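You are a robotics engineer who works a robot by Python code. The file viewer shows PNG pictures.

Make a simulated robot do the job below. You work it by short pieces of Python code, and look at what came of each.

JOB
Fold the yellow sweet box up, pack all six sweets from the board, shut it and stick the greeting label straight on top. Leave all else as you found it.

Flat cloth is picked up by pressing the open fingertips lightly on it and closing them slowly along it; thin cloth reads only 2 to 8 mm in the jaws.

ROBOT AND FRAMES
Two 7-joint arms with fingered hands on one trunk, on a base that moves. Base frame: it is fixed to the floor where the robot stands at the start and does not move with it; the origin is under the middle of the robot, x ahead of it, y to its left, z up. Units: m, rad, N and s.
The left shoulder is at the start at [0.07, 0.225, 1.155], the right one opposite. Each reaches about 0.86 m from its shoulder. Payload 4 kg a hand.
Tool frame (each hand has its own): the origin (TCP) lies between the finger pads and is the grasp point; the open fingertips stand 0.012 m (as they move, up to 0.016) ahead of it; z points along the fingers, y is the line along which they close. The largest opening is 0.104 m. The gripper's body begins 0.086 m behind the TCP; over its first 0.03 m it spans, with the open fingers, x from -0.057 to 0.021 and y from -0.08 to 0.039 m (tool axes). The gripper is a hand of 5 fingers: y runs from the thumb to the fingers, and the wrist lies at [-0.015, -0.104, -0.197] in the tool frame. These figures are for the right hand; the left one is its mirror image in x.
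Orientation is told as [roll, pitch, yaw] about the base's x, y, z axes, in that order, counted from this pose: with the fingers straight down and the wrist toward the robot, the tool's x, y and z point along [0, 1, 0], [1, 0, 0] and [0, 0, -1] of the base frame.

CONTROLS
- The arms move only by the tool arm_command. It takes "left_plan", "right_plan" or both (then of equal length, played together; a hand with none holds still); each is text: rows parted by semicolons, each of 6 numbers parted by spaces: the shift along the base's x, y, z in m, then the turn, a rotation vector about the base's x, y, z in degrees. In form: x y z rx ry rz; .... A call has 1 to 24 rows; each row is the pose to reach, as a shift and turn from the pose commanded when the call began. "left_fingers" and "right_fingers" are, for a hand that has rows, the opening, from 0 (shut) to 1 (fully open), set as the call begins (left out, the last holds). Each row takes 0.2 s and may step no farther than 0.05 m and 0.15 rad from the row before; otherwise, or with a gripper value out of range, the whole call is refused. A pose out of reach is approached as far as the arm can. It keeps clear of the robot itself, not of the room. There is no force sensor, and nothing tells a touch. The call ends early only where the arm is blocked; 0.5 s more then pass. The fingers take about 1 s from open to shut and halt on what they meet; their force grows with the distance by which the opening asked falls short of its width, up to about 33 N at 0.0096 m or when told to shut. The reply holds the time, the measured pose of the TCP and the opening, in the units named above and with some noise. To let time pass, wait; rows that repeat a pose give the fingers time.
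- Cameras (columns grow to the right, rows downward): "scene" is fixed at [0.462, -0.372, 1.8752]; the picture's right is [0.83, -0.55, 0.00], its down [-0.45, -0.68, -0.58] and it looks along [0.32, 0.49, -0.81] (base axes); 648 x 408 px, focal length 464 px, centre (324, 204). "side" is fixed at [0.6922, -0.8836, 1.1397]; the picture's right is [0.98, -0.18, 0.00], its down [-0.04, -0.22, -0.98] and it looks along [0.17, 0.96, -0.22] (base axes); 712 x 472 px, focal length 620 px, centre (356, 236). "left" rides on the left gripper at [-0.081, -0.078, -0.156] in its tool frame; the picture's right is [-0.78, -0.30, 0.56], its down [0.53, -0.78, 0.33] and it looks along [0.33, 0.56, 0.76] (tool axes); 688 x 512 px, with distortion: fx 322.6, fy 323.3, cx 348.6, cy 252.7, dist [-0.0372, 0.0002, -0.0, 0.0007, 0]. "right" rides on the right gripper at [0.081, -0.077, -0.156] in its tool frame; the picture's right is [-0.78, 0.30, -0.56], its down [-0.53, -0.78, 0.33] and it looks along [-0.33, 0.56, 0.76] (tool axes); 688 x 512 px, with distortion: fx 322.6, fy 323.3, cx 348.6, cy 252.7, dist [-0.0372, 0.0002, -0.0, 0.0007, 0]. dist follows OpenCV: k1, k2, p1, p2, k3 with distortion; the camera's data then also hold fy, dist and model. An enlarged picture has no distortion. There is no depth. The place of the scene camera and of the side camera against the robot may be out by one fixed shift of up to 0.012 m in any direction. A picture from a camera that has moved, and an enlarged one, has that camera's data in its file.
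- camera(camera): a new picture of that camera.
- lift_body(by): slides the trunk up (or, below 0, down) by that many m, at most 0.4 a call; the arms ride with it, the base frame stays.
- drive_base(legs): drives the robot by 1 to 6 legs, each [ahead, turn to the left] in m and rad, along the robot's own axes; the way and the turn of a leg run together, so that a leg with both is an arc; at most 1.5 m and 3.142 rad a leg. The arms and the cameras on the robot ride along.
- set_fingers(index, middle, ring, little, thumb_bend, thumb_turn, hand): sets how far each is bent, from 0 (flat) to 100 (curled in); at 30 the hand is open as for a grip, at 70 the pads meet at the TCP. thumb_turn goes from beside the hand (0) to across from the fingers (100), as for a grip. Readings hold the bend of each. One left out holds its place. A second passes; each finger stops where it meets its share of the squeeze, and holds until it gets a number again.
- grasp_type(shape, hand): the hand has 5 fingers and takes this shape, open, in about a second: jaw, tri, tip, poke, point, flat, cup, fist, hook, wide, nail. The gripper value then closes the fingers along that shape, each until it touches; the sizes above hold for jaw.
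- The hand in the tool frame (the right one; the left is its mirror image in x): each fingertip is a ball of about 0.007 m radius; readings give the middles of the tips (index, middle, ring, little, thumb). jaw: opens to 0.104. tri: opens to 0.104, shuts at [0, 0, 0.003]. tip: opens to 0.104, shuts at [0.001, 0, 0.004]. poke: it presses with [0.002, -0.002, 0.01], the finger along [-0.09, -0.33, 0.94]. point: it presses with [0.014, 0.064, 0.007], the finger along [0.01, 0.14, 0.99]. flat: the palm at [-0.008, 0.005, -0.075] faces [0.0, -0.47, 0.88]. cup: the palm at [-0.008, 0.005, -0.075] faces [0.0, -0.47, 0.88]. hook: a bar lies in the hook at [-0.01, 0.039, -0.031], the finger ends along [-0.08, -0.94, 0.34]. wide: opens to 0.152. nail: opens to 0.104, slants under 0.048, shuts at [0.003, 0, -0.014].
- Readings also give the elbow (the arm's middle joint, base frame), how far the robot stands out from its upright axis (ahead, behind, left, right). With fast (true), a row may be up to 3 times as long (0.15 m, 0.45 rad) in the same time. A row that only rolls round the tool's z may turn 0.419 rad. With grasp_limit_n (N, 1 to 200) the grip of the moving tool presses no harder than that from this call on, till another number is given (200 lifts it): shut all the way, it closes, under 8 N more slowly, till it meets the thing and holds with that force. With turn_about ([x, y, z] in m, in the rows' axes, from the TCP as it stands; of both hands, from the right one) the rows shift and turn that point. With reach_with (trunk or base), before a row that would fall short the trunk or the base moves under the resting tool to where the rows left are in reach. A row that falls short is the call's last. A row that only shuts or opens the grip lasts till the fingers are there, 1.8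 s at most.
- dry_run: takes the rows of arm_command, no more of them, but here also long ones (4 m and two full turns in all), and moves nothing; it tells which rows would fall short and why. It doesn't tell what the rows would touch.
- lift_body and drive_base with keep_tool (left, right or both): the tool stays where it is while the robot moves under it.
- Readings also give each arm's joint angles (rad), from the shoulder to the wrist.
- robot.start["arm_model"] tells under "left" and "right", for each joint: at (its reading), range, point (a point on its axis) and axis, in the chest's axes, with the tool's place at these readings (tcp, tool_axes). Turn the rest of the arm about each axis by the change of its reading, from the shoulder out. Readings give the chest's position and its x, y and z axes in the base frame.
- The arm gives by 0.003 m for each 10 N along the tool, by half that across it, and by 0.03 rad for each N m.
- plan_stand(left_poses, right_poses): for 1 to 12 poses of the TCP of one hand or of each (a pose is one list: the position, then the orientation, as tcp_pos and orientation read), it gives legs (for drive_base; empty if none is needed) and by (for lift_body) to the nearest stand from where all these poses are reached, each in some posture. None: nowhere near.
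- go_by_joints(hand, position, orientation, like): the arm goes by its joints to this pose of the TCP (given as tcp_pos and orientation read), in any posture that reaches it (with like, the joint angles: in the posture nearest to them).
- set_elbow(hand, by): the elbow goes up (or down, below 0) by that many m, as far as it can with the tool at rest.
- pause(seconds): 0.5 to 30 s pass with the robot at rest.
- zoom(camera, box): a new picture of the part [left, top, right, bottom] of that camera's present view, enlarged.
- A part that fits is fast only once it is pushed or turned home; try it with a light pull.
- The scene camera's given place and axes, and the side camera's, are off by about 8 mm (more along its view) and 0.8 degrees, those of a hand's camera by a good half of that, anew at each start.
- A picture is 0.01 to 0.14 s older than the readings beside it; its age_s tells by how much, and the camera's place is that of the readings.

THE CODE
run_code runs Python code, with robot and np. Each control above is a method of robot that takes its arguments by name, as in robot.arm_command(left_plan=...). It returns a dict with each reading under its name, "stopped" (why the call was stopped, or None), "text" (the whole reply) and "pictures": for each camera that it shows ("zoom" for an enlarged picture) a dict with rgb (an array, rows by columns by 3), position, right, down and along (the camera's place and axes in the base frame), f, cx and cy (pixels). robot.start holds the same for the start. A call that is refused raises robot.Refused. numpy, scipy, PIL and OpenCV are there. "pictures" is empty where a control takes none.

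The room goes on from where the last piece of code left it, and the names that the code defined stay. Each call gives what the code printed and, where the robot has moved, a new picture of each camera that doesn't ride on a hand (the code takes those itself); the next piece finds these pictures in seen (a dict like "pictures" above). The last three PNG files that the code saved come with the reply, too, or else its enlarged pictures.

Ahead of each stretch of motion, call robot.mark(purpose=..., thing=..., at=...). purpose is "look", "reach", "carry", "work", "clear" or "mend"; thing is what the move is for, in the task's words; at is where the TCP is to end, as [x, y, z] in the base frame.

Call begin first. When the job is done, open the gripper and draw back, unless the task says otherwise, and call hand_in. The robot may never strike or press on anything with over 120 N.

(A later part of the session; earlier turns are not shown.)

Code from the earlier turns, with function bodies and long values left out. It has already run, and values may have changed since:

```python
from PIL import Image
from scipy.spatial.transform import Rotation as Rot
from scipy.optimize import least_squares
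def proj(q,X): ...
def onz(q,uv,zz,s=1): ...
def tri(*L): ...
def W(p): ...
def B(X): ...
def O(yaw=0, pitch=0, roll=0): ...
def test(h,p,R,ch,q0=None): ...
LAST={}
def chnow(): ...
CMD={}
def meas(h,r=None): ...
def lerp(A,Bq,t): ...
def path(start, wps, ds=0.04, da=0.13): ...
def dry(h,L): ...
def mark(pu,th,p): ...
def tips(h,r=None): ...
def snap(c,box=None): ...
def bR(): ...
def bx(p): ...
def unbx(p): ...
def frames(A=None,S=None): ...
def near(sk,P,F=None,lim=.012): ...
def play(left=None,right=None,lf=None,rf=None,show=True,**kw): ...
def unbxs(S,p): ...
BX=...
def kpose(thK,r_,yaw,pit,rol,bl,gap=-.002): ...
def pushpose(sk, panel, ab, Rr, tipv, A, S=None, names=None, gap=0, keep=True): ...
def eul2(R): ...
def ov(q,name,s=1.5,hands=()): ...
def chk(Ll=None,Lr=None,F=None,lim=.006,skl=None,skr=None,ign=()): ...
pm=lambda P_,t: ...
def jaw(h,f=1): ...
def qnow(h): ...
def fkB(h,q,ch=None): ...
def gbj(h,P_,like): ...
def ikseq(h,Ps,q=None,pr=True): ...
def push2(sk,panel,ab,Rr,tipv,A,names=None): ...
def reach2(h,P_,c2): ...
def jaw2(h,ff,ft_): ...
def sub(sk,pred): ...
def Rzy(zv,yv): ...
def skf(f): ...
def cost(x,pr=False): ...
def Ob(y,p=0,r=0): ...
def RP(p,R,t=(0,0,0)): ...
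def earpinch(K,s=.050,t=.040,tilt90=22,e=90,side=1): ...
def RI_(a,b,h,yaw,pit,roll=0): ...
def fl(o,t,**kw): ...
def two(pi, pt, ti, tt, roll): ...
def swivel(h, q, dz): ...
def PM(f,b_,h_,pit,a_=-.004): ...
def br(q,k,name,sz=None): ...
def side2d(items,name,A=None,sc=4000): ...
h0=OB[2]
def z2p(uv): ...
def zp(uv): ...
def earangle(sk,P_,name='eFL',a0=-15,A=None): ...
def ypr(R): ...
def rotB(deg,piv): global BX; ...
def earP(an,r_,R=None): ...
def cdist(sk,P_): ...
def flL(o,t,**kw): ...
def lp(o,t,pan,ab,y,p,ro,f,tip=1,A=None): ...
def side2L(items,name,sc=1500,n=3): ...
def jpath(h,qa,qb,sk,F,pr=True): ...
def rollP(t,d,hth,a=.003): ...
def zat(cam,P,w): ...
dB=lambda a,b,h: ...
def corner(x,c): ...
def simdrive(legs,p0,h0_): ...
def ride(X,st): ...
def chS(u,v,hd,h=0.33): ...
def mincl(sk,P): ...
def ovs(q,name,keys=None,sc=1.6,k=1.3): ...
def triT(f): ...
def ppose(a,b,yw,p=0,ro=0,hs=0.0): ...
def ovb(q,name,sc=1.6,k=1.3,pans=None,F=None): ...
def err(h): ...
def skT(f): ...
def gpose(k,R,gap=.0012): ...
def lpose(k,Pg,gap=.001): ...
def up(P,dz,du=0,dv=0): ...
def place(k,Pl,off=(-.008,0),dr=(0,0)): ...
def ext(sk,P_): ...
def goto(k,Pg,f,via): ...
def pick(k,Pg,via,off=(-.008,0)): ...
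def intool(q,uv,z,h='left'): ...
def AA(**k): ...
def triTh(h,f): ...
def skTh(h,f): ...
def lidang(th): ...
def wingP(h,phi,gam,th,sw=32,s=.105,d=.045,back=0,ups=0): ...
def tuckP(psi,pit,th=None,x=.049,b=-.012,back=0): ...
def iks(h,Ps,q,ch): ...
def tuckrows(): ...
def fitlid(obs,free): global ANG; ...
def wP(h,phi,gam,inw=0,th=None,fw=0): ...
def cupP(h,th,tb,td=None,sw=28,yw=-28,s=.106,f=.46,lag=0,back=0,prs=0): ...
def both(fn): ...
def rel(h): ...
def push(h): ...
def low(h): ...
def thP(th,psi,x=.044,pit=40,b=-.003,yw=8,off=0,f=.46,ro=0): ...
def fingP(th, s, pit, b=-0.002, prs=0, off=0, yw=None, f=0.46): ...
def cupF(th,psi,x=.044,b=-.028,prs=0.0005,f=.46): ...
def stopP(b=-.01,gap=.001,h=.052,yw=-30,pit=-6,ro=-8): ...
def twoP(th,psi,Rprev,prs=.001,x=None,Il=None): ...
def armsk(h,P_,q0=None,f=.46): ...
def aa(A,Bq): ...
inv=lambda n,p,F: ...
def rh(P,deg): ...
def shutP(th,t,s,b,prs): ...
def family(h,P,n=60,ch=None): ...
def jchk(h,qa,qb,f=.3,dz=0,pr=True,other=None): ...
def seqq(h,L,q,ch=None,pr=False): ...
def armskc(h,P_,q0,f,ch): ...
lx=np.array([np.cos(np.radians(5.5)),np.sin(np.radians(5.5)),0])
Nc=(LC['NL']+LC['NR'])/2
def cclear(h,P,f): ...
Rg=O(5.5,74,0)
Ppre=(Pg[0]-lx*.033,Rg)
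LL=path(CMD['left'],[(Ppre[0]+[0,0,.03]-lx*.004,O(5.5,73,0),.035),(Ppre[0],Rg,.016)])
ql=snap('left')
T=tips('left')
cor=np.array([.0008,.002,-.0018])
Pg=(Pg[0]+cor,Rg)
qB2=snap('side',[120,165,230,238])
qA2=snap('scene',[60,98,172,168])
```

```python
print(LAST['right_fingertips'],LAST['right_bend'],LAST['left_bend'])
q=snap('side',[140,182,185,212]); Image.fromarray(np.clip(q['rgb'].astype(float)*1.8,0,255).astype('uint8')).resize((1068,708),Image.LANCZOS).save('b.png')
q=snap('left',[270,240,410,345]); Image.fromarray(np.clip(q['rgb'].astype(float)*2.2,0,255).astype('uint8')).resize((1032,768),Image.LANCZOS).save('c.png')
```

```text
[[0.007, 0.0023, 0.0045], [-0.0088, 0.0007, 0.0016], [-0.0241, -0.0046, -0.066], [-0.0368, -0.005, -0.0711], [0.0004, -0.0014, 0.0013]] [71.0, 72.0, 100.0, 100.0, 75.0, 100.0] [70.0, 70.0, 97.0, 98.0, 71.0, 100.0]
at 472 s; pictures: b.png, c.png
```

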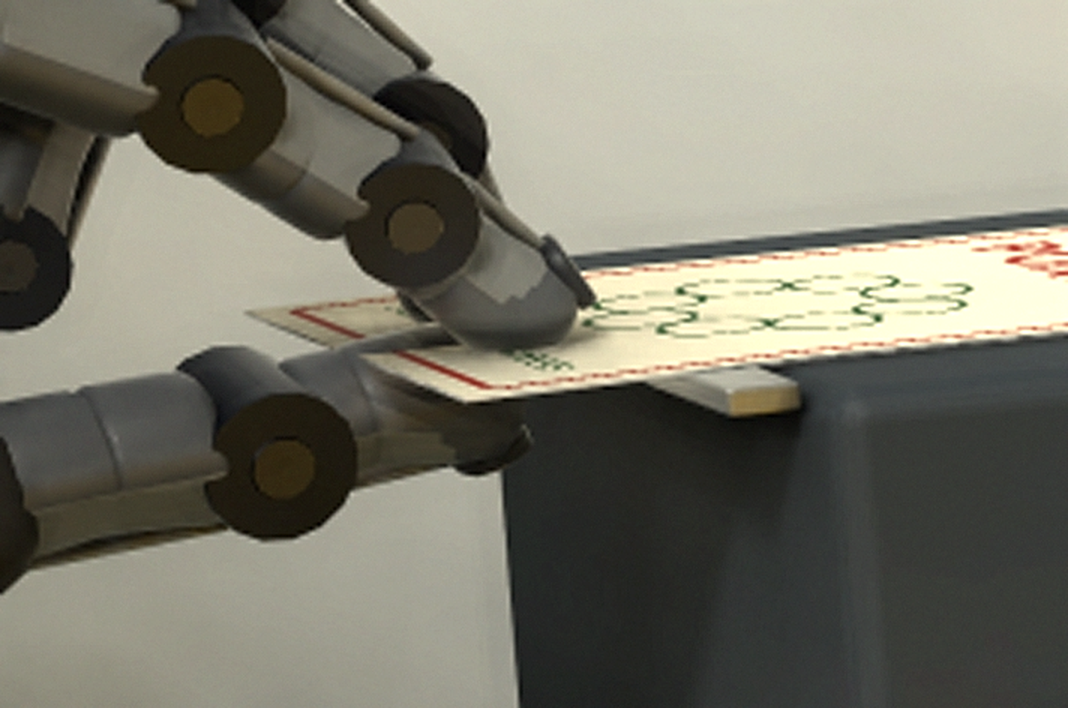

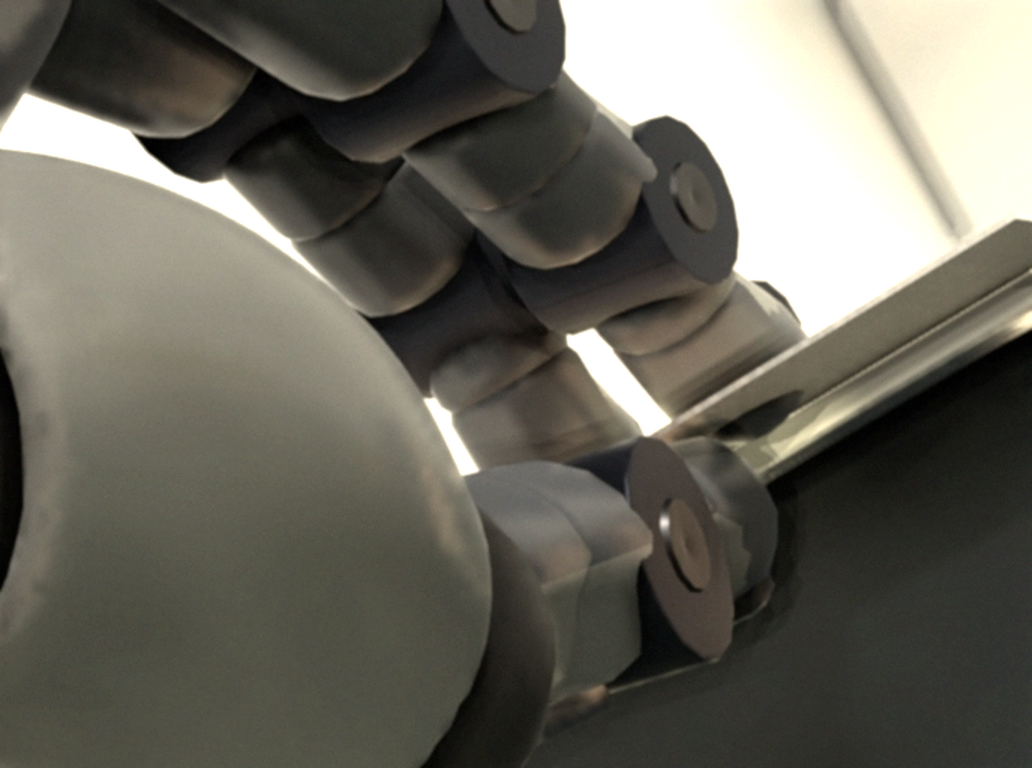

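```python
PLace=bx([-.044,-.021,.10])
mark('carry','greeting label',PLace)
G0=CMD['left'][0]
LL=[(G0-lx*b+[0,0,z],Rg) for b,z in [(.001,.004),(.003,.009),(.006,.016),(.010,.026),(.014,.040)]]
r=play(left=LL)
print(LAST['left_fingertips'])
qB2=snap('side',[120,155,230,228]); Image.fromarray(np.clip(qB2['rgb'].astype(float)*1.5,0,255).astype('uint8')).resize((1068,708),Image.LANCZOS).save('b.png')
qA2=snap('scene',[60,90,172,160]); Image.fromarray(np.clip(qA2['rgb'].astype(float)*1.5,0,255).astype('uint8')).resize((972,612),Image.LANCZOS).save('a.png')
ql=snap('left'); Image.fromarray(np.clip(ql['rgb'].astype(float)*1.3,0,255).astype('uint8')).resize((1032,768),Image.LANCZOS).save('c.png')
```

```text
t 473.5 stopped: None chest [-0.437 -0.128  0.441]
  left [-0.0311  0.3561  0.1097] ypr [ 4.9 73.9  0.6] w 0.0 q [-0.68  0.78  0.08  1.63  0.88  0.95 -0.08] el [-0.5   0.33  0.25]
  right [ 0.0848 -0.1526  0.171 ] ypr [51.8 -1.8 -0.3] w 0.0 q [ 1.66  0.57 -1.91  1.83  1.27 -0.71  0.52] el [-0.08 -0.51  0.47]
  err left [-0.0016 -0.0003 -0.001 ] [0.2 0.2 0. ]
[[-0.0093, 0.0041, 0.0042], [0.0062, 0.0037, 0.004], [0.0258, -0.0055, -0.0651], [0.0367, -0.0063, -0.0705], [0.0001, -0.0058, 0.0022]]
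at 474 s; pictures: scene, side, b.png, a.png, c.png
```

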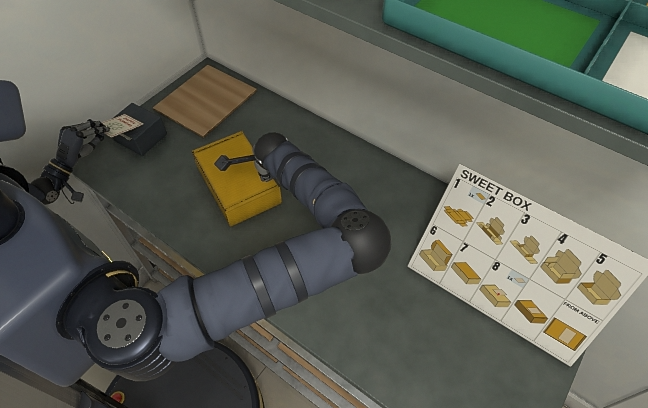

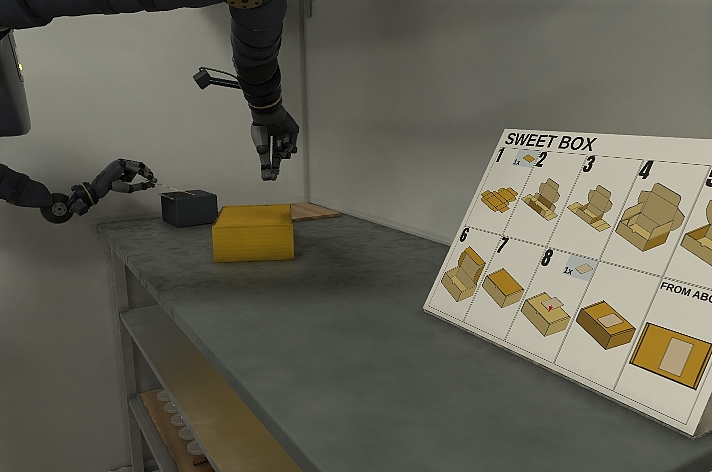

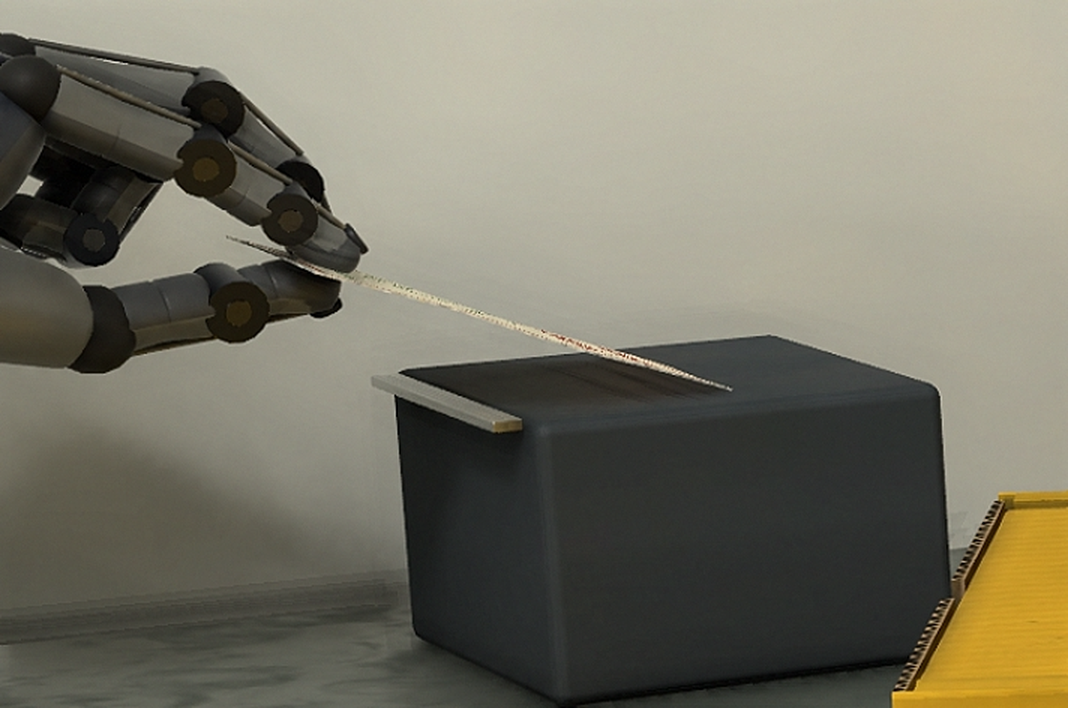

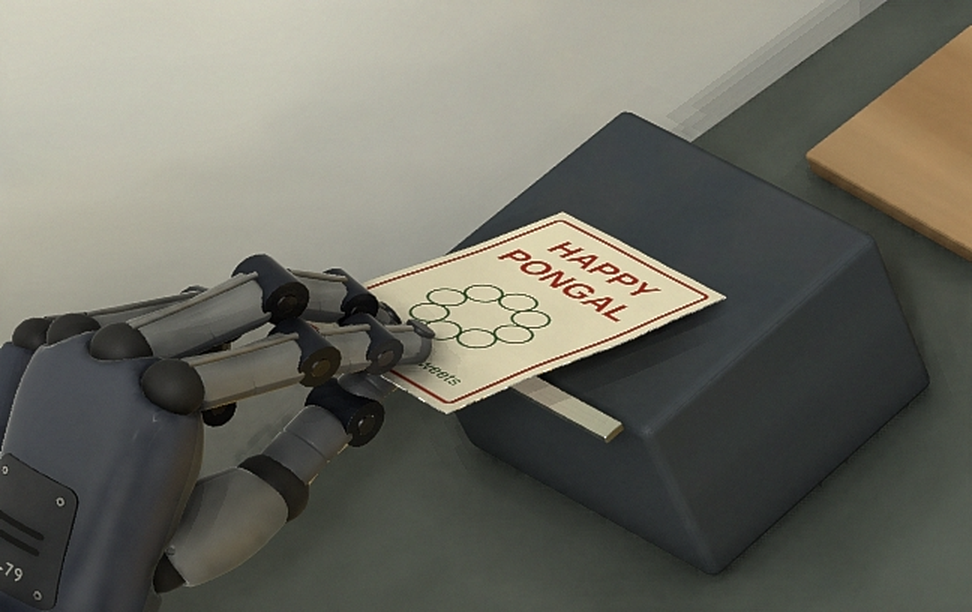

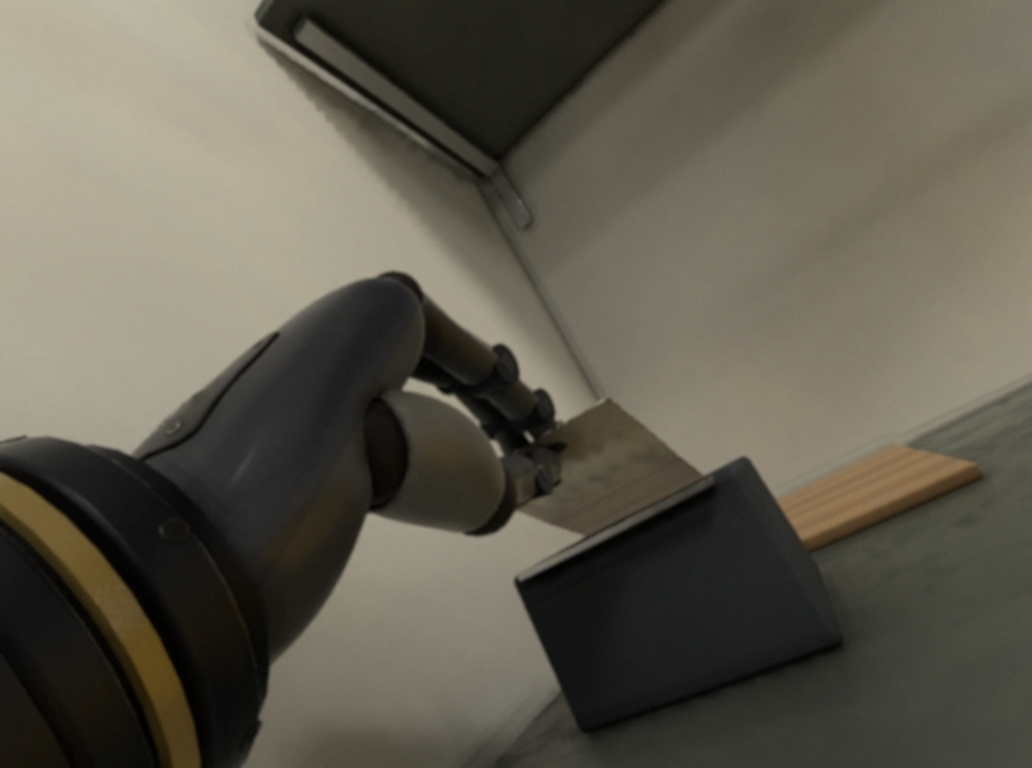

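```python
LW,LLn=.0757,.1137
LM={'FL':[LLn/2,LW/2,0],'FR':[LLn/2,-LW/2,0],'NL':[-LLn/2,LW/2,0],'NR':[-LLn/2,-LW/2,0]}
def labfit(obs,c0,R0_):
    def f(x):
        R=Rot.from_rotvec(x[3:]).as_matrix()@R0_; r=[]
        for q,sc,n,uv in obs:
            X=W(x[:3]+R@np.array(LM[n])); r+=list((proj(q,X)[0]-(np.array(uv)+.5)/sc)/q['f']*np.linalg.norm(X-q['o'])*1000)
        return np.array(r)
    s=least_squares(f,np.r_[c0,0,0,0]); R=Rot.from_rotvec(s.x[3:]).as_matrix()@R0_
    print('label',s.x[:3].round(4),'yaw,tilt,roll',Rot.from_matrix(R).as_euler('ZYX',degrees=True).round(1),'res',np.linalg.norm(s.fun.reshape(-1,2),axis=1).round(1))
    return s.x[:3],R
Lb=labfit([(qA2,1.5,'FL',(562,212)),(qA2,1.5,'FR',(727,297)),(qA2,1.5,'NR',(446,413)),(qB2,1.5,'FR',(734,390)),(qB2,1.5,'NL',(225,236))],[.01,.355,.09],Rot.from_euler('ZYX',[5,22,0],degrees=True).as_matrix())
for n in LM: print(n,(Lb[0]+Lb[1]@LM[n]).round(4), (proj(ql,W(Lb[0]+cor+Lb[1]@LM[n]))[0]*1.5).round(0))
M=meas('left'); Lt=((Lb[0]+cor-M[0])@M[1],M[1].T@Lb[1]); print(Lt[0].round(4),Lt[1].round(3))
def handFor(a,b,hfar,tilt,yaw=0,roll=0):
    # label's far edge middle at box (a,b,hfar), tilted far end down
    R=bR()@Rot.from_euler('ZYX',[yaw,tilt,roll],degrees=True).as_matrix(); c=bx([a,b,hfar])-R@np.array([LLn/2,0,0])
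    Rh=R@Lt[1].T; return c-Rh@Lt[0],Rh
for tl in (25,20,16,12):
    P=handFor(.057,-.021,.0715,tl); q,e,el,wr=test('left',P[0],P[1],chnow(),np.array([0,.6,-.7,1.76,.9,.7,-.4])); print(tl,P[0].round(4),ypr(P[1]),cclear('left',P,0),near(skTh('left',0),P,frames(),.03),q.round(2),el.round(2))
```

```text
label [0.0114 0.3579 0.0927] yaw,tilt,roll [ 5.9 21.1  0.7] res [0.1 0.4 0.2 0.2 0.1]
FL [0.0605 0.401  0.0727] [583. 538.]
FR [0.0679 0.3256 0.0718] [702. 479.]
NL [-0.045   0.3901  0.1136] [450. 492.]
NR [-0.0376  0.3148  0.1127] [605. 398.]
[-0.0005 -0.0059  0.047 ] [[ 0.005  1.    -0.007]
 [-0.086  0.007  0.996]
 [ 0.996 -0.004  0.086]]
25 [ 0.0651 -0.0057  0.1172] [-21.  70.  -1.] (np.float64(0.0405), 'wrist') {'F': (0.0267, 'thenar'), 'lid': (0.0276, 'thenar'), 'tuck': (0.0276, 'thenar')} [-0.08  0.6  -0.64  1.82  0.95  0.56 -0.53] [-0.37  0.27  0.16]
20 [ 0.0617 -0.0043  0.1089] [-21.  75.  -2.] (np.float64(0.013), 'wrist') {'F': (0.0169, 'thenar'), 'lid': (0.0181, 'thenar'), 'tuck': (0.0181, 'thenar'), 'counter': (0.013, 'wrist')} [-0.04  0.6  -0.72  1.72  0.86  0.73 -0.44] [-0.36  0.27  0.16]
16 [ 0.0595 -0.0034  0.102 ] [-20.  79.  -2.] (np.float64(-0.0089), 'wrist') {'F': (0.0106, 'thenar'), 'lid': (0.012, 'thenar'), 'tuck': (0.012, 'thenar'), 'counter': (-0.0089, 'wrist')} [-0.01  0.59 -0.76  1.63  0.8   0.85 -0.38] [-0.36  0.27  0.16]
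12 [ 0.0578 -0.0027  0.095 ] [-19.  83.  -4.] (np.float64(-0.0306), 'wrist') {'F': (0.004, 'th2'), 'lid': (0.0042, 'th2'), 'tuck': (0.0042, 'th2'), 'counter': (-0.0306, 'wrist')} [ 0.02  0.56 -0.79  1.54  0.74  0.97 -0.32] [-0.35  0.26  0.15]
at 474 s; pictures: none, as the robot has not moved
```

```python
Ph=handFor(.055,-.021,.094,26); print(Ph[0].round(4),ypr(Ph[1]))
wp=[(np.array([-.033,.35,.135]),O(5,73,0),.026),(np.array([-.028,.315,.152]),O(2,72,0),.04),(np.array([.03,.13,.158]),O(-12,70,-.5),.04),(Ph[0]+[-.006,.03,.008],Ph[1],.038),(Ph[0],Ph[1],.02)]
LL=path(CMD['left'],wp); seqq('left',LL,qnow('left'),None,True); dry('left',LL)
AR=armsk('right',meas('right'),qnow('right'),0); print(aa(armsk('left',Ph,np.array([0,.6,-.7,1.76,.9,.7,-.4]),0),AR))
```

```text
[ 0.064  -0.0053  0.1413] [-21.  69.  -1.]
    [-0.033  0.35   0.135] [ 5. 73.  0.] [-0.76  0.8   0.15  1.74  0.93  0.89 -0.11] 0.0 [-0.51  0.34  0.26]
    [-0.028  0.315  0.152] [ 2. 72. -0.] [-0.79  0.8   0.17  1.86  0.94  0.82 -0.17] 0.0 [-0.52  0.34  0.27]
    [-0.016  0.278  0.153] [-1. 72.  0.] [-0.74  0.79  0.11  1.91  0.93  0.76 -0.21] 0.0 [-0.51  0.33  0.26]
    [-0.005  0.241  0.154] [-4. 71. -0.] [-0.68  0.77  0.04  1.95  0.91  0.7  -0.26] 0.0 [-0.5   0.33  0.24]
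    [0.007 0.204 0.156] [-7. 71. -0.] [-0.61  0.74 -0.03  1.98  0.9   0.64 -0.3 ] 0.0 [-0.49  0.32  0.23]
    [0.018 0.167 0.157] [-9. 70. -0.] [-0.53  0.71 -0.1   2.    0.88  0.57 -0.33] 0.0 [-0.48  0.31  0.21]
    [0.03  0.13  0.158] [-12.  70.  -0.] [-0.45  0.67 -0.17  2.01  0.87  0.5  -0.37] 0.0 [-0.47  0.3   0.2 ]
    [0.039 0.095 0.155] [-15.  70.  -1.] [-0.38  0.65 -0.25  2.    0.85  0.46 -0.38] 0.0 [-0.45  0.29  0.19]
    [0.049 0.06  0.152] [-18.  69.  -1.] [-0.3   0.62 -0.33  1.98  0.82  0.42 -0.38] 0.0 [-0.43  0.28  0.17]
    [0.058 0.025 0.149] [-21.  69.  -1.] [-0.21  0.58 -0.4   1.95  0.8   0.38 -0.38] 0.0 [-0.41  0.27  0.16]
    [0.061 0.01  0.145] [-21.  69.  -1.] [-0.2   0.54 -0.43  1.93  0.79  0.37 -0.41] 0.0 [-0.41  0.26  0.16]
    [ 0.064 -0.005  0.141] [-21.  69.  -1.] [-0.18  0.5  -0.45  1.92  0.77  0.36 -0.43] 0.0 [-0.4   0.25  0.15]
dry left 12 every row is in reach
(0.11, 'idx3', 'idx2')
at 474 s; pictures: scene, side
```

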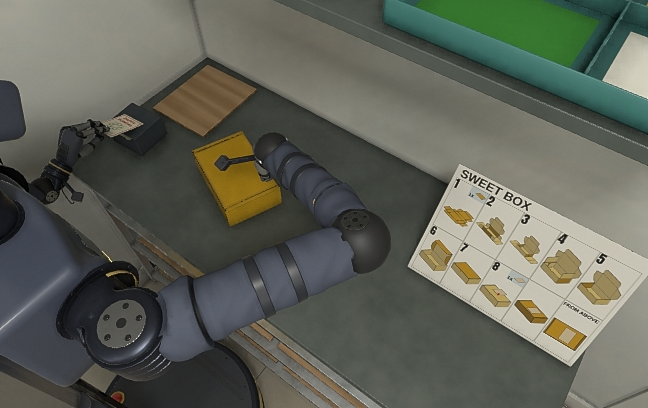

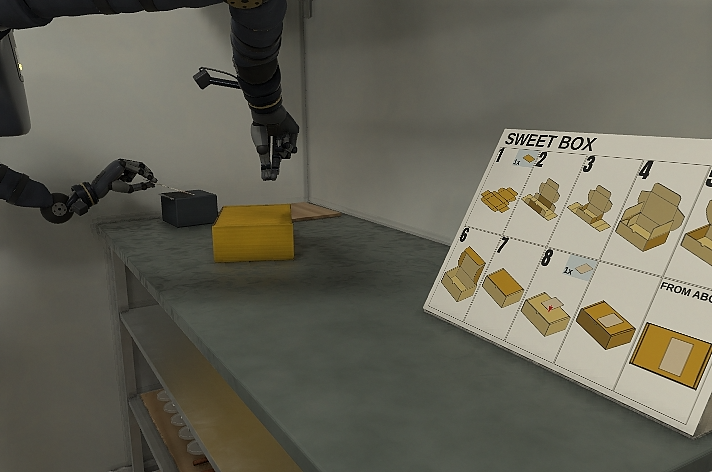

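```python
r=play(left=LL)
print(LAST['left_fingertips'])
qB2=snap('side',[170,150,320,250]); Image.fromarray(np.clip(qB2['rgb'].astype(float)*1.5,0,255).astype('uint8')).resize((1068,708),Image.LANCZOS).save('b.png')
qA2=snap('scene',[152,122,322,229]); Image.fromarray(np.clip(qA2['rgb'].astype(float)*1.3,0,255).astype('uint8')).resize((1296,816),Image.LANCZOS).save('a.png')
qR2=snap('right',[90,20,410,258]); Image.fromarray(np.clip(qR2['rgb'].astype(float)*1.3,0,255).astype('uint8')).resize((1032,768),Image.LANCZOS).save('c.png')
```

```text
t 476.4 stopped: None chest [-0.437 -0.128  0.441]
  left [ 0.0634 -0.0061  0.1418] ypr [-20.7  68.8  -1.8] w 0.0 q [-0.19  0.49 -0.44  1.92  0.78  0.36 -0.44] el [-0.4   0.24  0.15]
  right [ 0.085  -0.153   0.1708] ypr [51.8 -1.8 -0.3] w 0.0 q [ 1.66  0.57 -1.91  1.83  1.27 -0.71  0.52] el [-0.08 -0.51  0.47]
  err left [-0.0006 -0.0008  0.0004] [-0.1  0.2  0.3]
[[-0.0093, 0.0041, 0.0042], [0.0062, 0.0037, 0.004], [0.0251, -0.0043, -0.066], [0.0367, -0.0063, -0.0705], [0.0001, -0.0058, 0.0022]]
at 476 s; pictures: scene, side, b.png, a.png, c.png
```

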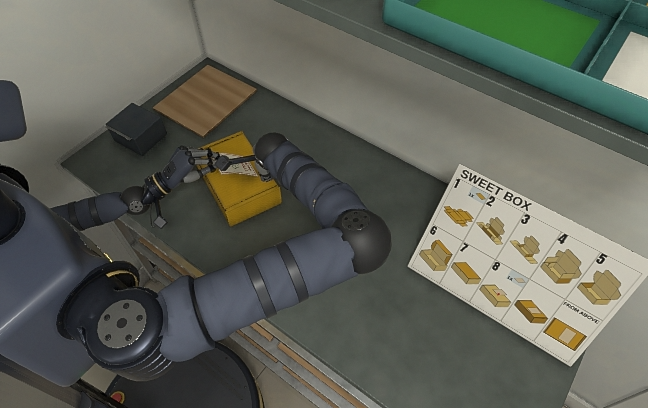

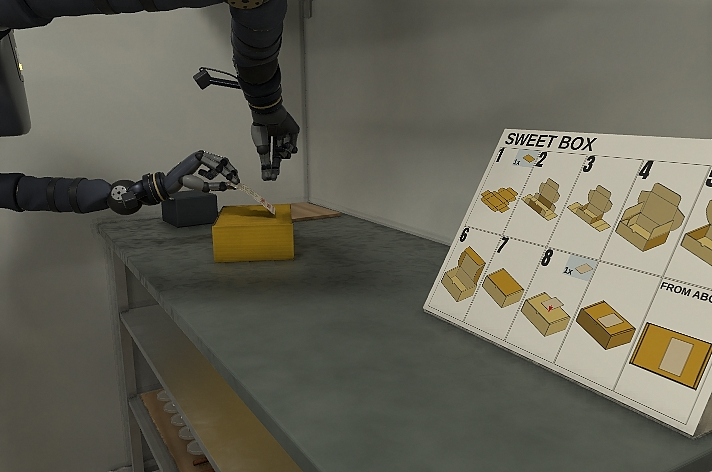

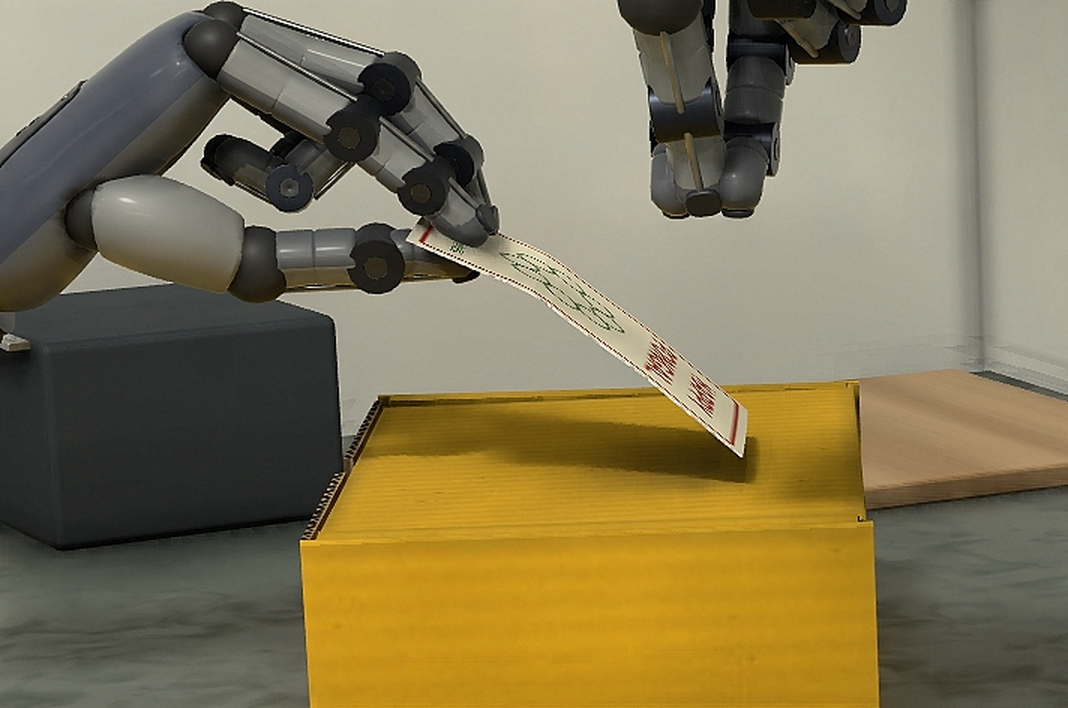

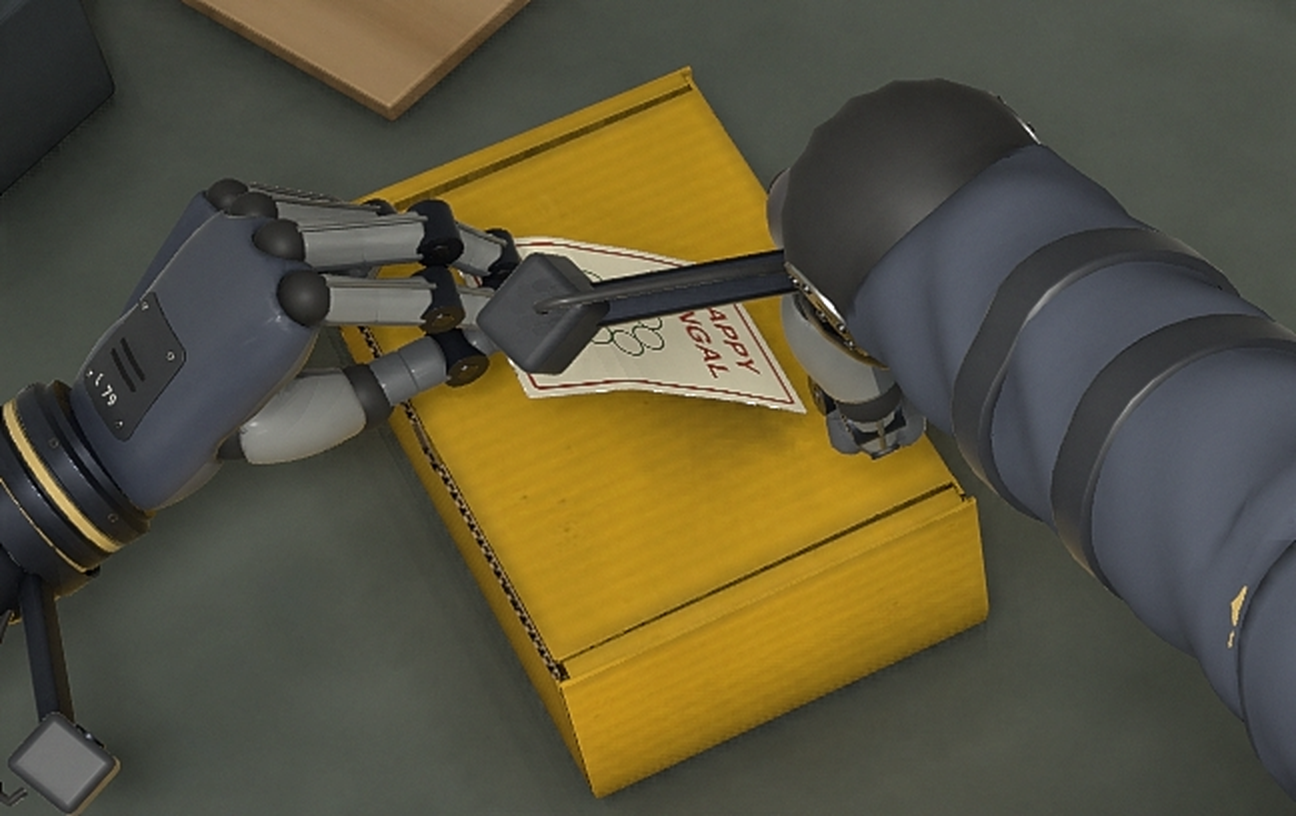

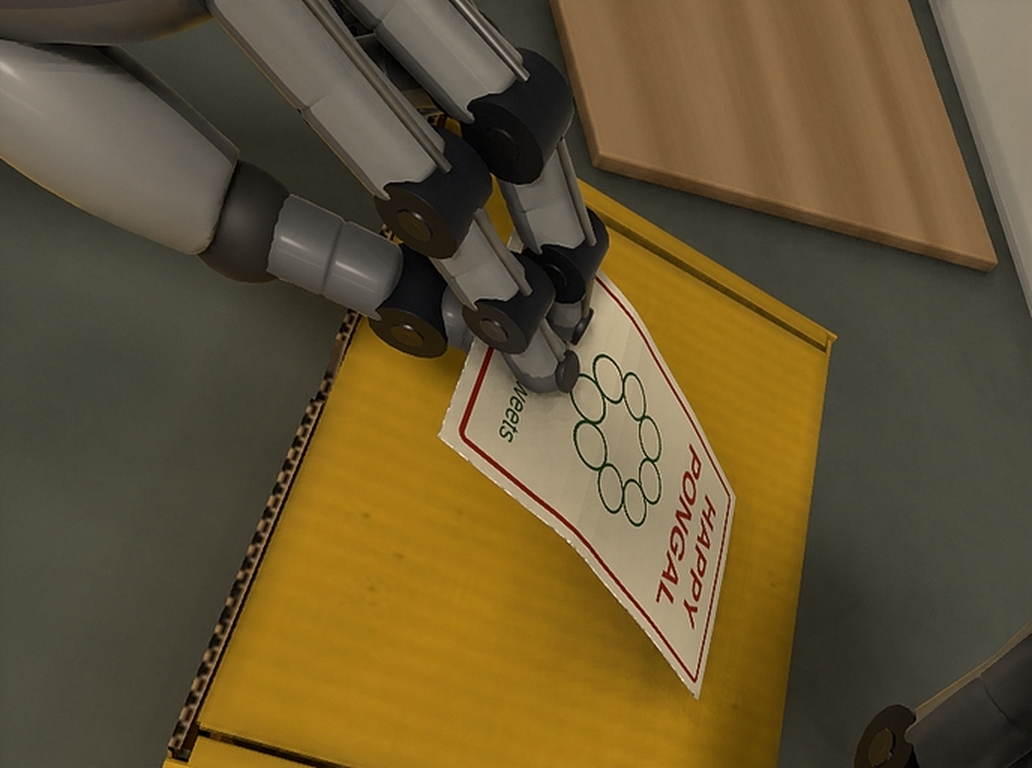

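```python
def T3(*L):
    X,e=tri(*L); return unbx(B(X)).round(4),e
print('NR',T3((qB2,(406,240),1.5),(qA2,(530,398),2)),T3((qB2,(406,240),1.5),(qR2,(439,437),1.5)))
print('H1',T3((qB2,(541,296),1.5),(qA2,(635,390),2)),T3((qB2,(541,296),1.5),(qR2,(568,540),1.5)))
print('FR',T3((qB2,(743,458),1.5),(qA2,(806,412),2)),T3((qB2,(743,458),1.5),(qR2,(697,698),1.5)))
print('FL',T3((qB2,(747,412),1.5),(qR2,(736,497),1.5)))
# box edges in the right camera
for nm,p,q_ in [('back',(828,372),(779,760)),('front',(358,318),(176,755)),('left',(612,226),(826,350))]:
    a=unbx(B(onz(qR2,p,h0+.071,1.5))); b=unbx(B(onz(qR2,q_,h0+.071,1.5))); d=a-b; print(nm,a.round(4),b.round(4),round(np.degrees(np.arctan2(d[1],d[0])),2))
print('box corners side',[T3((qB2,a,1.5),(qA2,b,2)) for a,b in [((301,541),(562,684)),((874,521),(974,497)),((859,380),(690,66))]])
print(unbx(tips('left')).round(4))
qL2=snap('left',[280,230,560,438]); Image.fromarray(np.clip(qL2['rgb'].astype(float)*1.6,0,255).astype('uint8')).resize((1032,768),Image.LANCZOS).save('c.png')
```

```text
NR (array([-0.0501, -0.06  ,  0.1439]), array([0.0001, 0.0001])) (array([-0.0482, -0.0624,  0.1445]), array([0.0018, 0.0018]))
H1 (array([-0.0145, -0.0598,  0.1266]), array([0.0011, 0.0011])) (array([-0.0133, -0.0614,  0.1271]), array([0.0001, 0.0001]))
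FR (array([ 0.0415, -0.0602,  0.0783]), array([0., 0.])) (array([ 0.0428, -0.0638,  0.0796]), array([0.0014, 0.0014]))
FL (array([0.0437, 0.0107, 0.0802]), array([0.0018, 0.0018]))
back [0.0784 0.0951 0.071 ] [ 0.0785 -0.0697  0.071 ] 90.05
front [-0.0721  0.0184  0.071 ] [-0.0729 -0.1177  0.071 ] 89.68
left [-0.0126  0.1043  0.071 ] [0.0763 0.1052 0.071 ] -179.4
box corners side [(array([-0.0775, -0.1174,  0.07  ]), array([0.0003, 0.0003])), (array([ 0.0775, -0.1169,  0.0699]), array([0.0001, 0.0001])), (array([0.0778, 0.1191, 0.0702]), array([0.0002, 0.0002]))]
[[-0.0327 -0.0305  0.1442]
 [-0.033  -0.015   0.1437]
 [-0.1013  0.0039  0.1613]
 [-0.1062  0.0154  0.161 ]
 [-0.0381 -0.0212  0.1356]]
at 476 s; pictures: c.png
```

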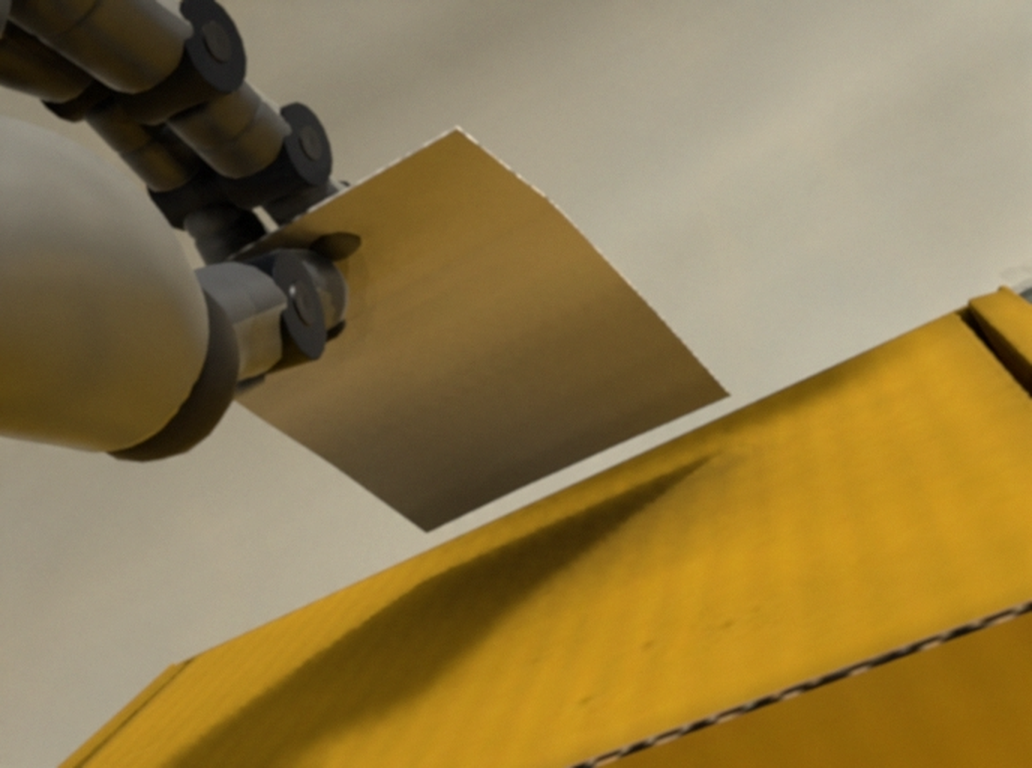

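```python
ea=bR()[:,0]; eb=bR()[:,1]; ez=np.array([0,0,1.])
C0=CMD['left']; Rl=Rot.from_euler('z',.3,degrees=True).as_matrix()@C0[1]
LL=[(C0[0]+ea*a+eb*.001+ez*z,Rl) for a,z in [(.011,-.002),(.018,-.007),(.016,-.012),(.010,-.0195),(.004,-.0285),(-.001,-.0375)]]
Rr=CMD['right'][1]; idx=np.array([.007,.0023,.0045])
def prs(a,b,h): return (bx([a,b,h])-Rr@idx,Rr)      # index ball centre
Hov=prs(.040,-.0215,.100)
LR=[lerp(CMD['right'],(Hov[0]+ez*.035-eb*.02,Rr),(i+1)/4) for i in range(4)]+[(Hov[0]+ez*.017-eb*.005,Rr),Hov]
ql_,qr_=qnow('left'),qnow('right')
for a,b in zip(LL,LR):
    A=armsk('left',a,ql_,0); Bq=armsk('right',b,qr_,0); ql_,qr_=A[3],Bq[3]; print(aa(A,Bq),ql_.round(2),qr_.round(2),cclear('left',a,0),near(skTh('left',0),a,frames(),.02))
mark('carry','greeting label',LL[-1][0])
r=play(left=LL,right=LR)
qB2=snap('side',[170,150,320,250]); Image.fromarray(np.clip(qB2['rgb'].astype(float)*1.5,0,255).astype('uint8')).resize((1068,708),Image.LANCZOS).save('b.png')
qA2=snap('scene',[152,122,322,229]); Image.fromarray(np.clip(qA2['rgb'].astype(float)*1.3,0,255).astype('uint8')).resize((1296,816),Image.LANCZOS).save('a.png')
qR2=snap('right'); Image.fromarray(np.clip(qR2['rgb'].astype(float)*1.3,0,255).astype('uint8')).resize((1032,768),Image.LANCZOS).save('c.png')
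```

```text
(0.084, 'idx3', 'idx2') [-0.15  0.48 -0.45  1.88  0.77  0.35 -0.43] [ 1.64  0.49 -1.9   1.74  1.29 -0.7   0.51] (np.float64(0.0665), 'wrist') {}
(0.062, 'idx3', 'idx2') [-0.12  0.47 -0.47  1.85  0.77  0.36 -0.42] [ 1.62  0.41 -1.9   1.65  1.3  -0.7   0.5 ] (np.float64(0.0615), 'wrist') {}
(0.049, 'idx3', 'idx3') [-0.12  0.48 -0.48  1.84  0.76  0.38 -0.42] [ 1.59  0.33 -1.89  1.56  1.31 -0.69  0.48] (np.float64(0.0565), 'wrist') {}
(0.048, 'idx3', 'idx3') [-0.13  0.49 -0.49  1.83  0.76  0.42 -0.4 ] [ 1.57  0.25 -1.88  1.45  1.34 -0.69  0.45] (np.float64(0.049), 'wrist') {}
(0.053, 'idx3', 'idx3') [-0.14  0.5  -0.51  1.81  0.75  0.45 -0.39] [ 1.53  0.2  -1.89  1.38  1.34 -0.67  0.43] (np.float64(0.04), 'wrist') {}
(0.058, 'mid3', 'idx3') [-0.15  0.51 -0.52  1.79  0.73  0.49 -0.38] [ 1.5   0.17 -1.9   1.33  1.32 -0.65  0.43] (np.float64(0.031), 'wrist') {'F': (0.0175, 'thenar'), 'lid': (0.0165, 'th2'), 'tuck': (0.0186, 'thenar')}
t 478.6 stopped: None chest [-0.438 -0.127  0.443]
  left [ 0.0629 -0.0041  0.1044] ypr [-20.7  68.8  -1.9] w 0.0 q [-0.14  0.52 -0.54  1.78  0.75  0.5  -0.39] el [-0.39  0.25  0.15]
  right [ 0.1404 -0.0416  0.1039] ypr [52.  -2.1 -0.1] w 0.0 q [ 1.48  0.18 -1.88  1.33  1.31 -0.65  0.43] el [-0.04 -0.39  0.41]
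  err left [-0.0005 -0.0001  0.0005] [-0.2  0.2 -0.1]
  err right [ 0.0008  0.0005 -0.0007] [-0.1 -0.1  0. ]
at 479 s; pictures: scene, side, b.png, a.png, c.png
```

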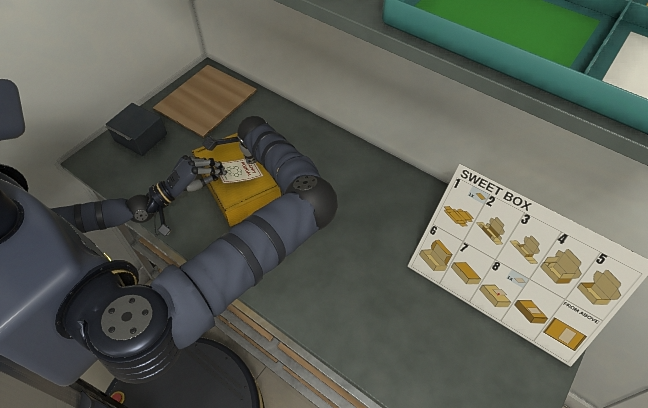

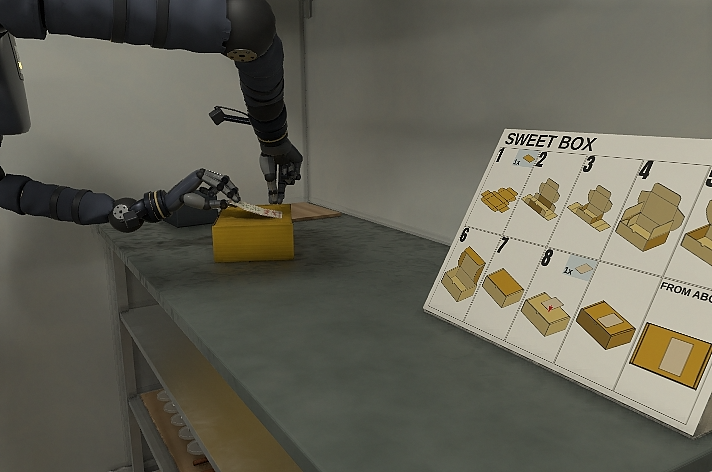

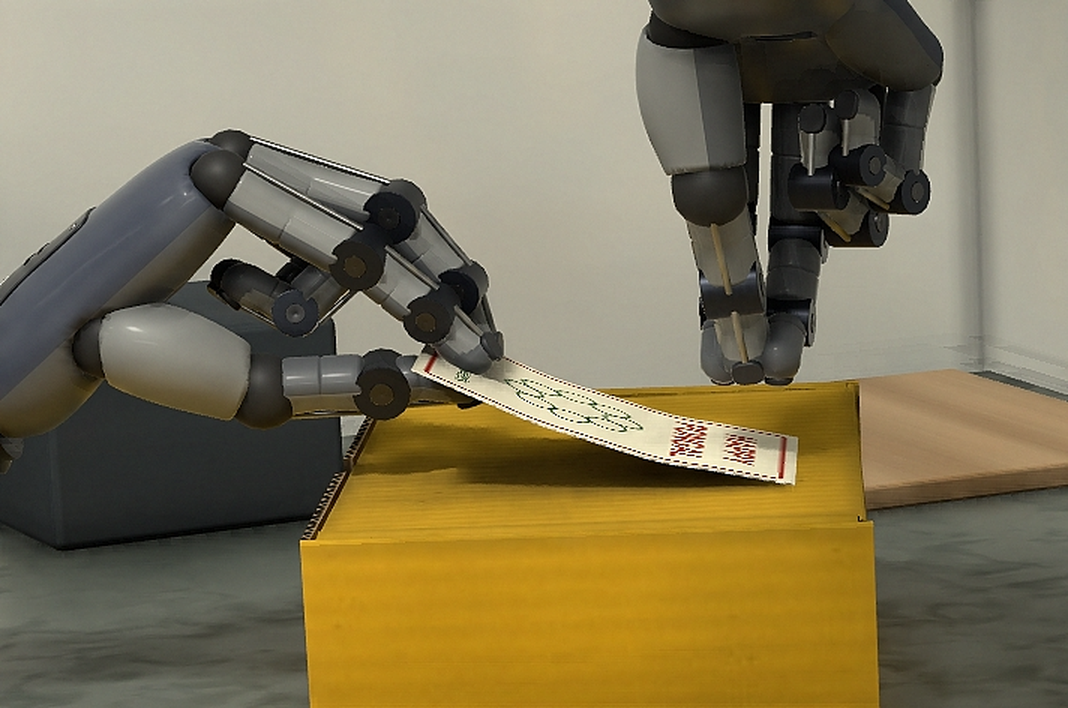

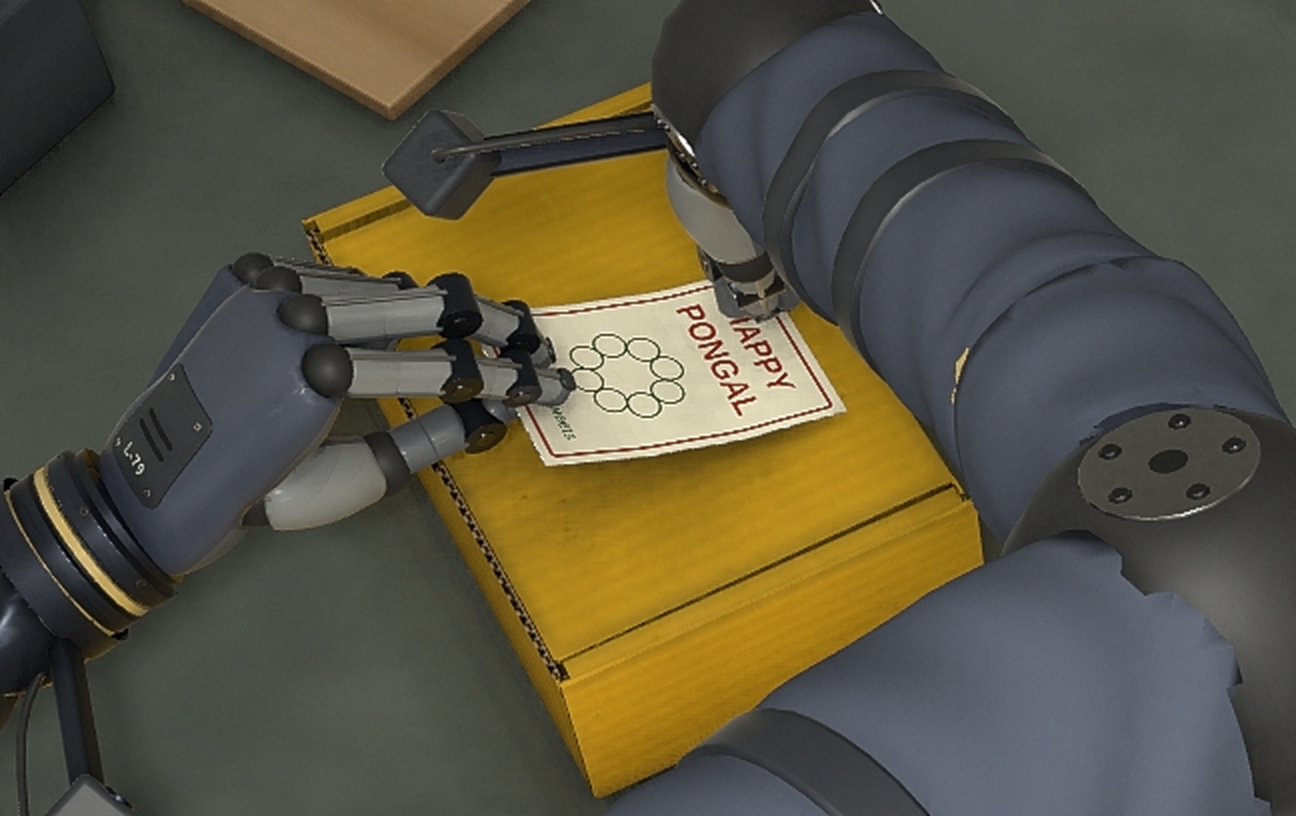

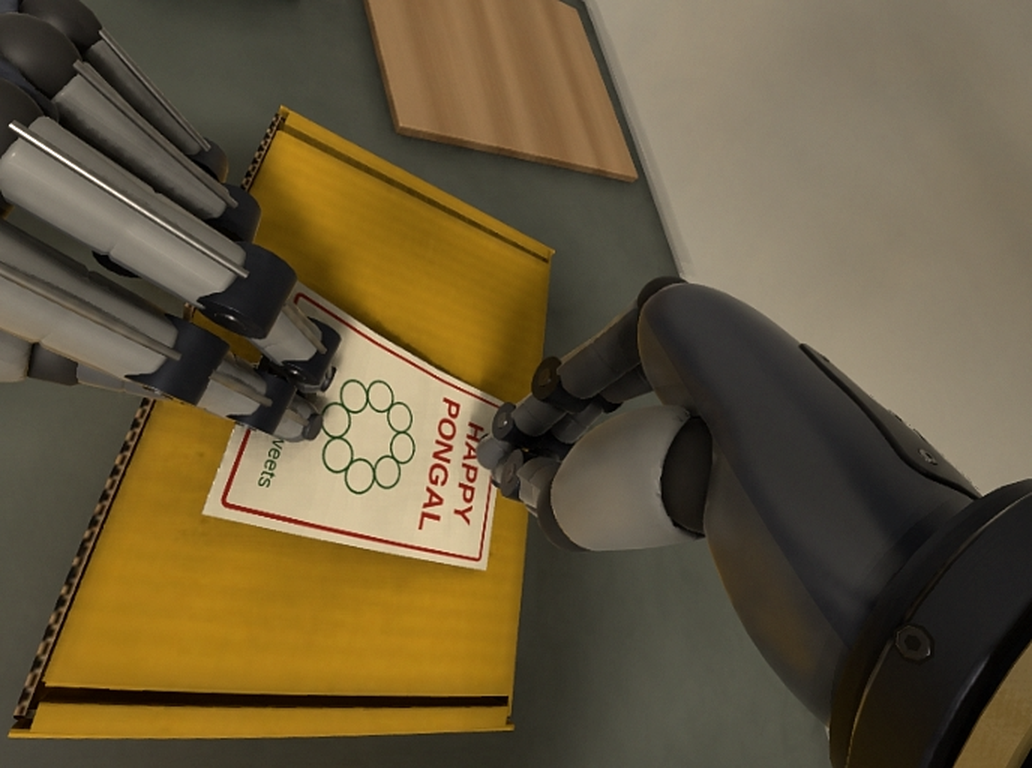

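```python
print('NR',T3((qB2,(411,370),1.5),(qA2,(547,465),2)),T3((qB2,(411,370),1.5),(qR2,(203,513),1.5)))
print('FR',T3((qB2,(795,485),1.5),(qA2,(847,410),2)),T3((qB2,(795,485),1.5),(qR2,(486,570),1.5)))
print('H2',T3((qB2,(666,462),1.5),(qA2,(752,437),2)))
zl=h0+.070
for nm,q_,sc,p1,p2 in [('far edge scene',qA2,2,(790,313),(847,410)),('far edge R',qR2,1.5,(494,490),(486,570)),('back R',qR2,1.5,(526,520),(514,690)),('front scene',qA2,2,(456,490),(556,668))]:
    a=unbx(B(onz(q_,p1,zl,sc))); b=unbx(B(onz(q_,p2,zl,sc))); d=a-b; print(nm,a.round(4),b.round(4),round(np.degrees(np.arctan2(d[1],d[0])),2))
print('FL side',unbx(B(onz(qB2,(798,436),zl,1.5))).round(4),'FR side',unbx(B(onz(qB2,(795,485),zl,1.5))).round(4))
print(unbx(tips('right')).round(4),LAST['right_fingertips'])
```

```text
NR (array([-0.0507, -0.0588,  0.1067]), array([0.0002, 0.0002])) (array([-0.0489, -0.0602,  0.1069]), array([0.0019, 0.0019]))
FR (array([ 0.0562, -0.0603,  0.07  ]), array([0.0002, 0.0002])) (array([ 0.0574, -0.0622,  0.0711]), array([0.0016, 0.0016]))
H2 (array([ 0.02  , -0.0608,  0.0781]), array([0.0005, 0.0005]))
far edge scene [ 0.0582 -0.0099  0.07  ] [ 0.0564 -0.0603  0.07  ] 87.92
far edge R [ 0.0592 -0.0284  0.07  ] [ 0.0599 -0.0619  0.07  ] 91.21
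back R [ 0.0776 -0.0385  0.07  ] [ 0.0792 -0.1058  0.07  ] 91.39
front scene [-0.0765 -0.0238  0.07  ] [-0.0764 -0.1103  0.07  ] 90.09
FL side [0.0572 0.0192 0.07  ] FR side [ 0.056  -0.0607  0.07  ]
[[ 0.0405 -0.0207  0.0993]
 [ 0.0554 -0.0264  0.1023]
 [ 0.0692 -0.0332  0.17  ]
 [ 0.0814 -0.0368  0.1752]
 [ 0.0459 -0.0259  0.1026]] [[0.007, 0.0023, 0.0045], [-0.0088, 0.0007, 0.0016], [-0.0241, -0.0046, -0.066], [-0.0368, -0.005, -0.0711], [0.0004, -0.0014, 0.0013]]
at 479 s; pictures: none, as the robot has not moved
```

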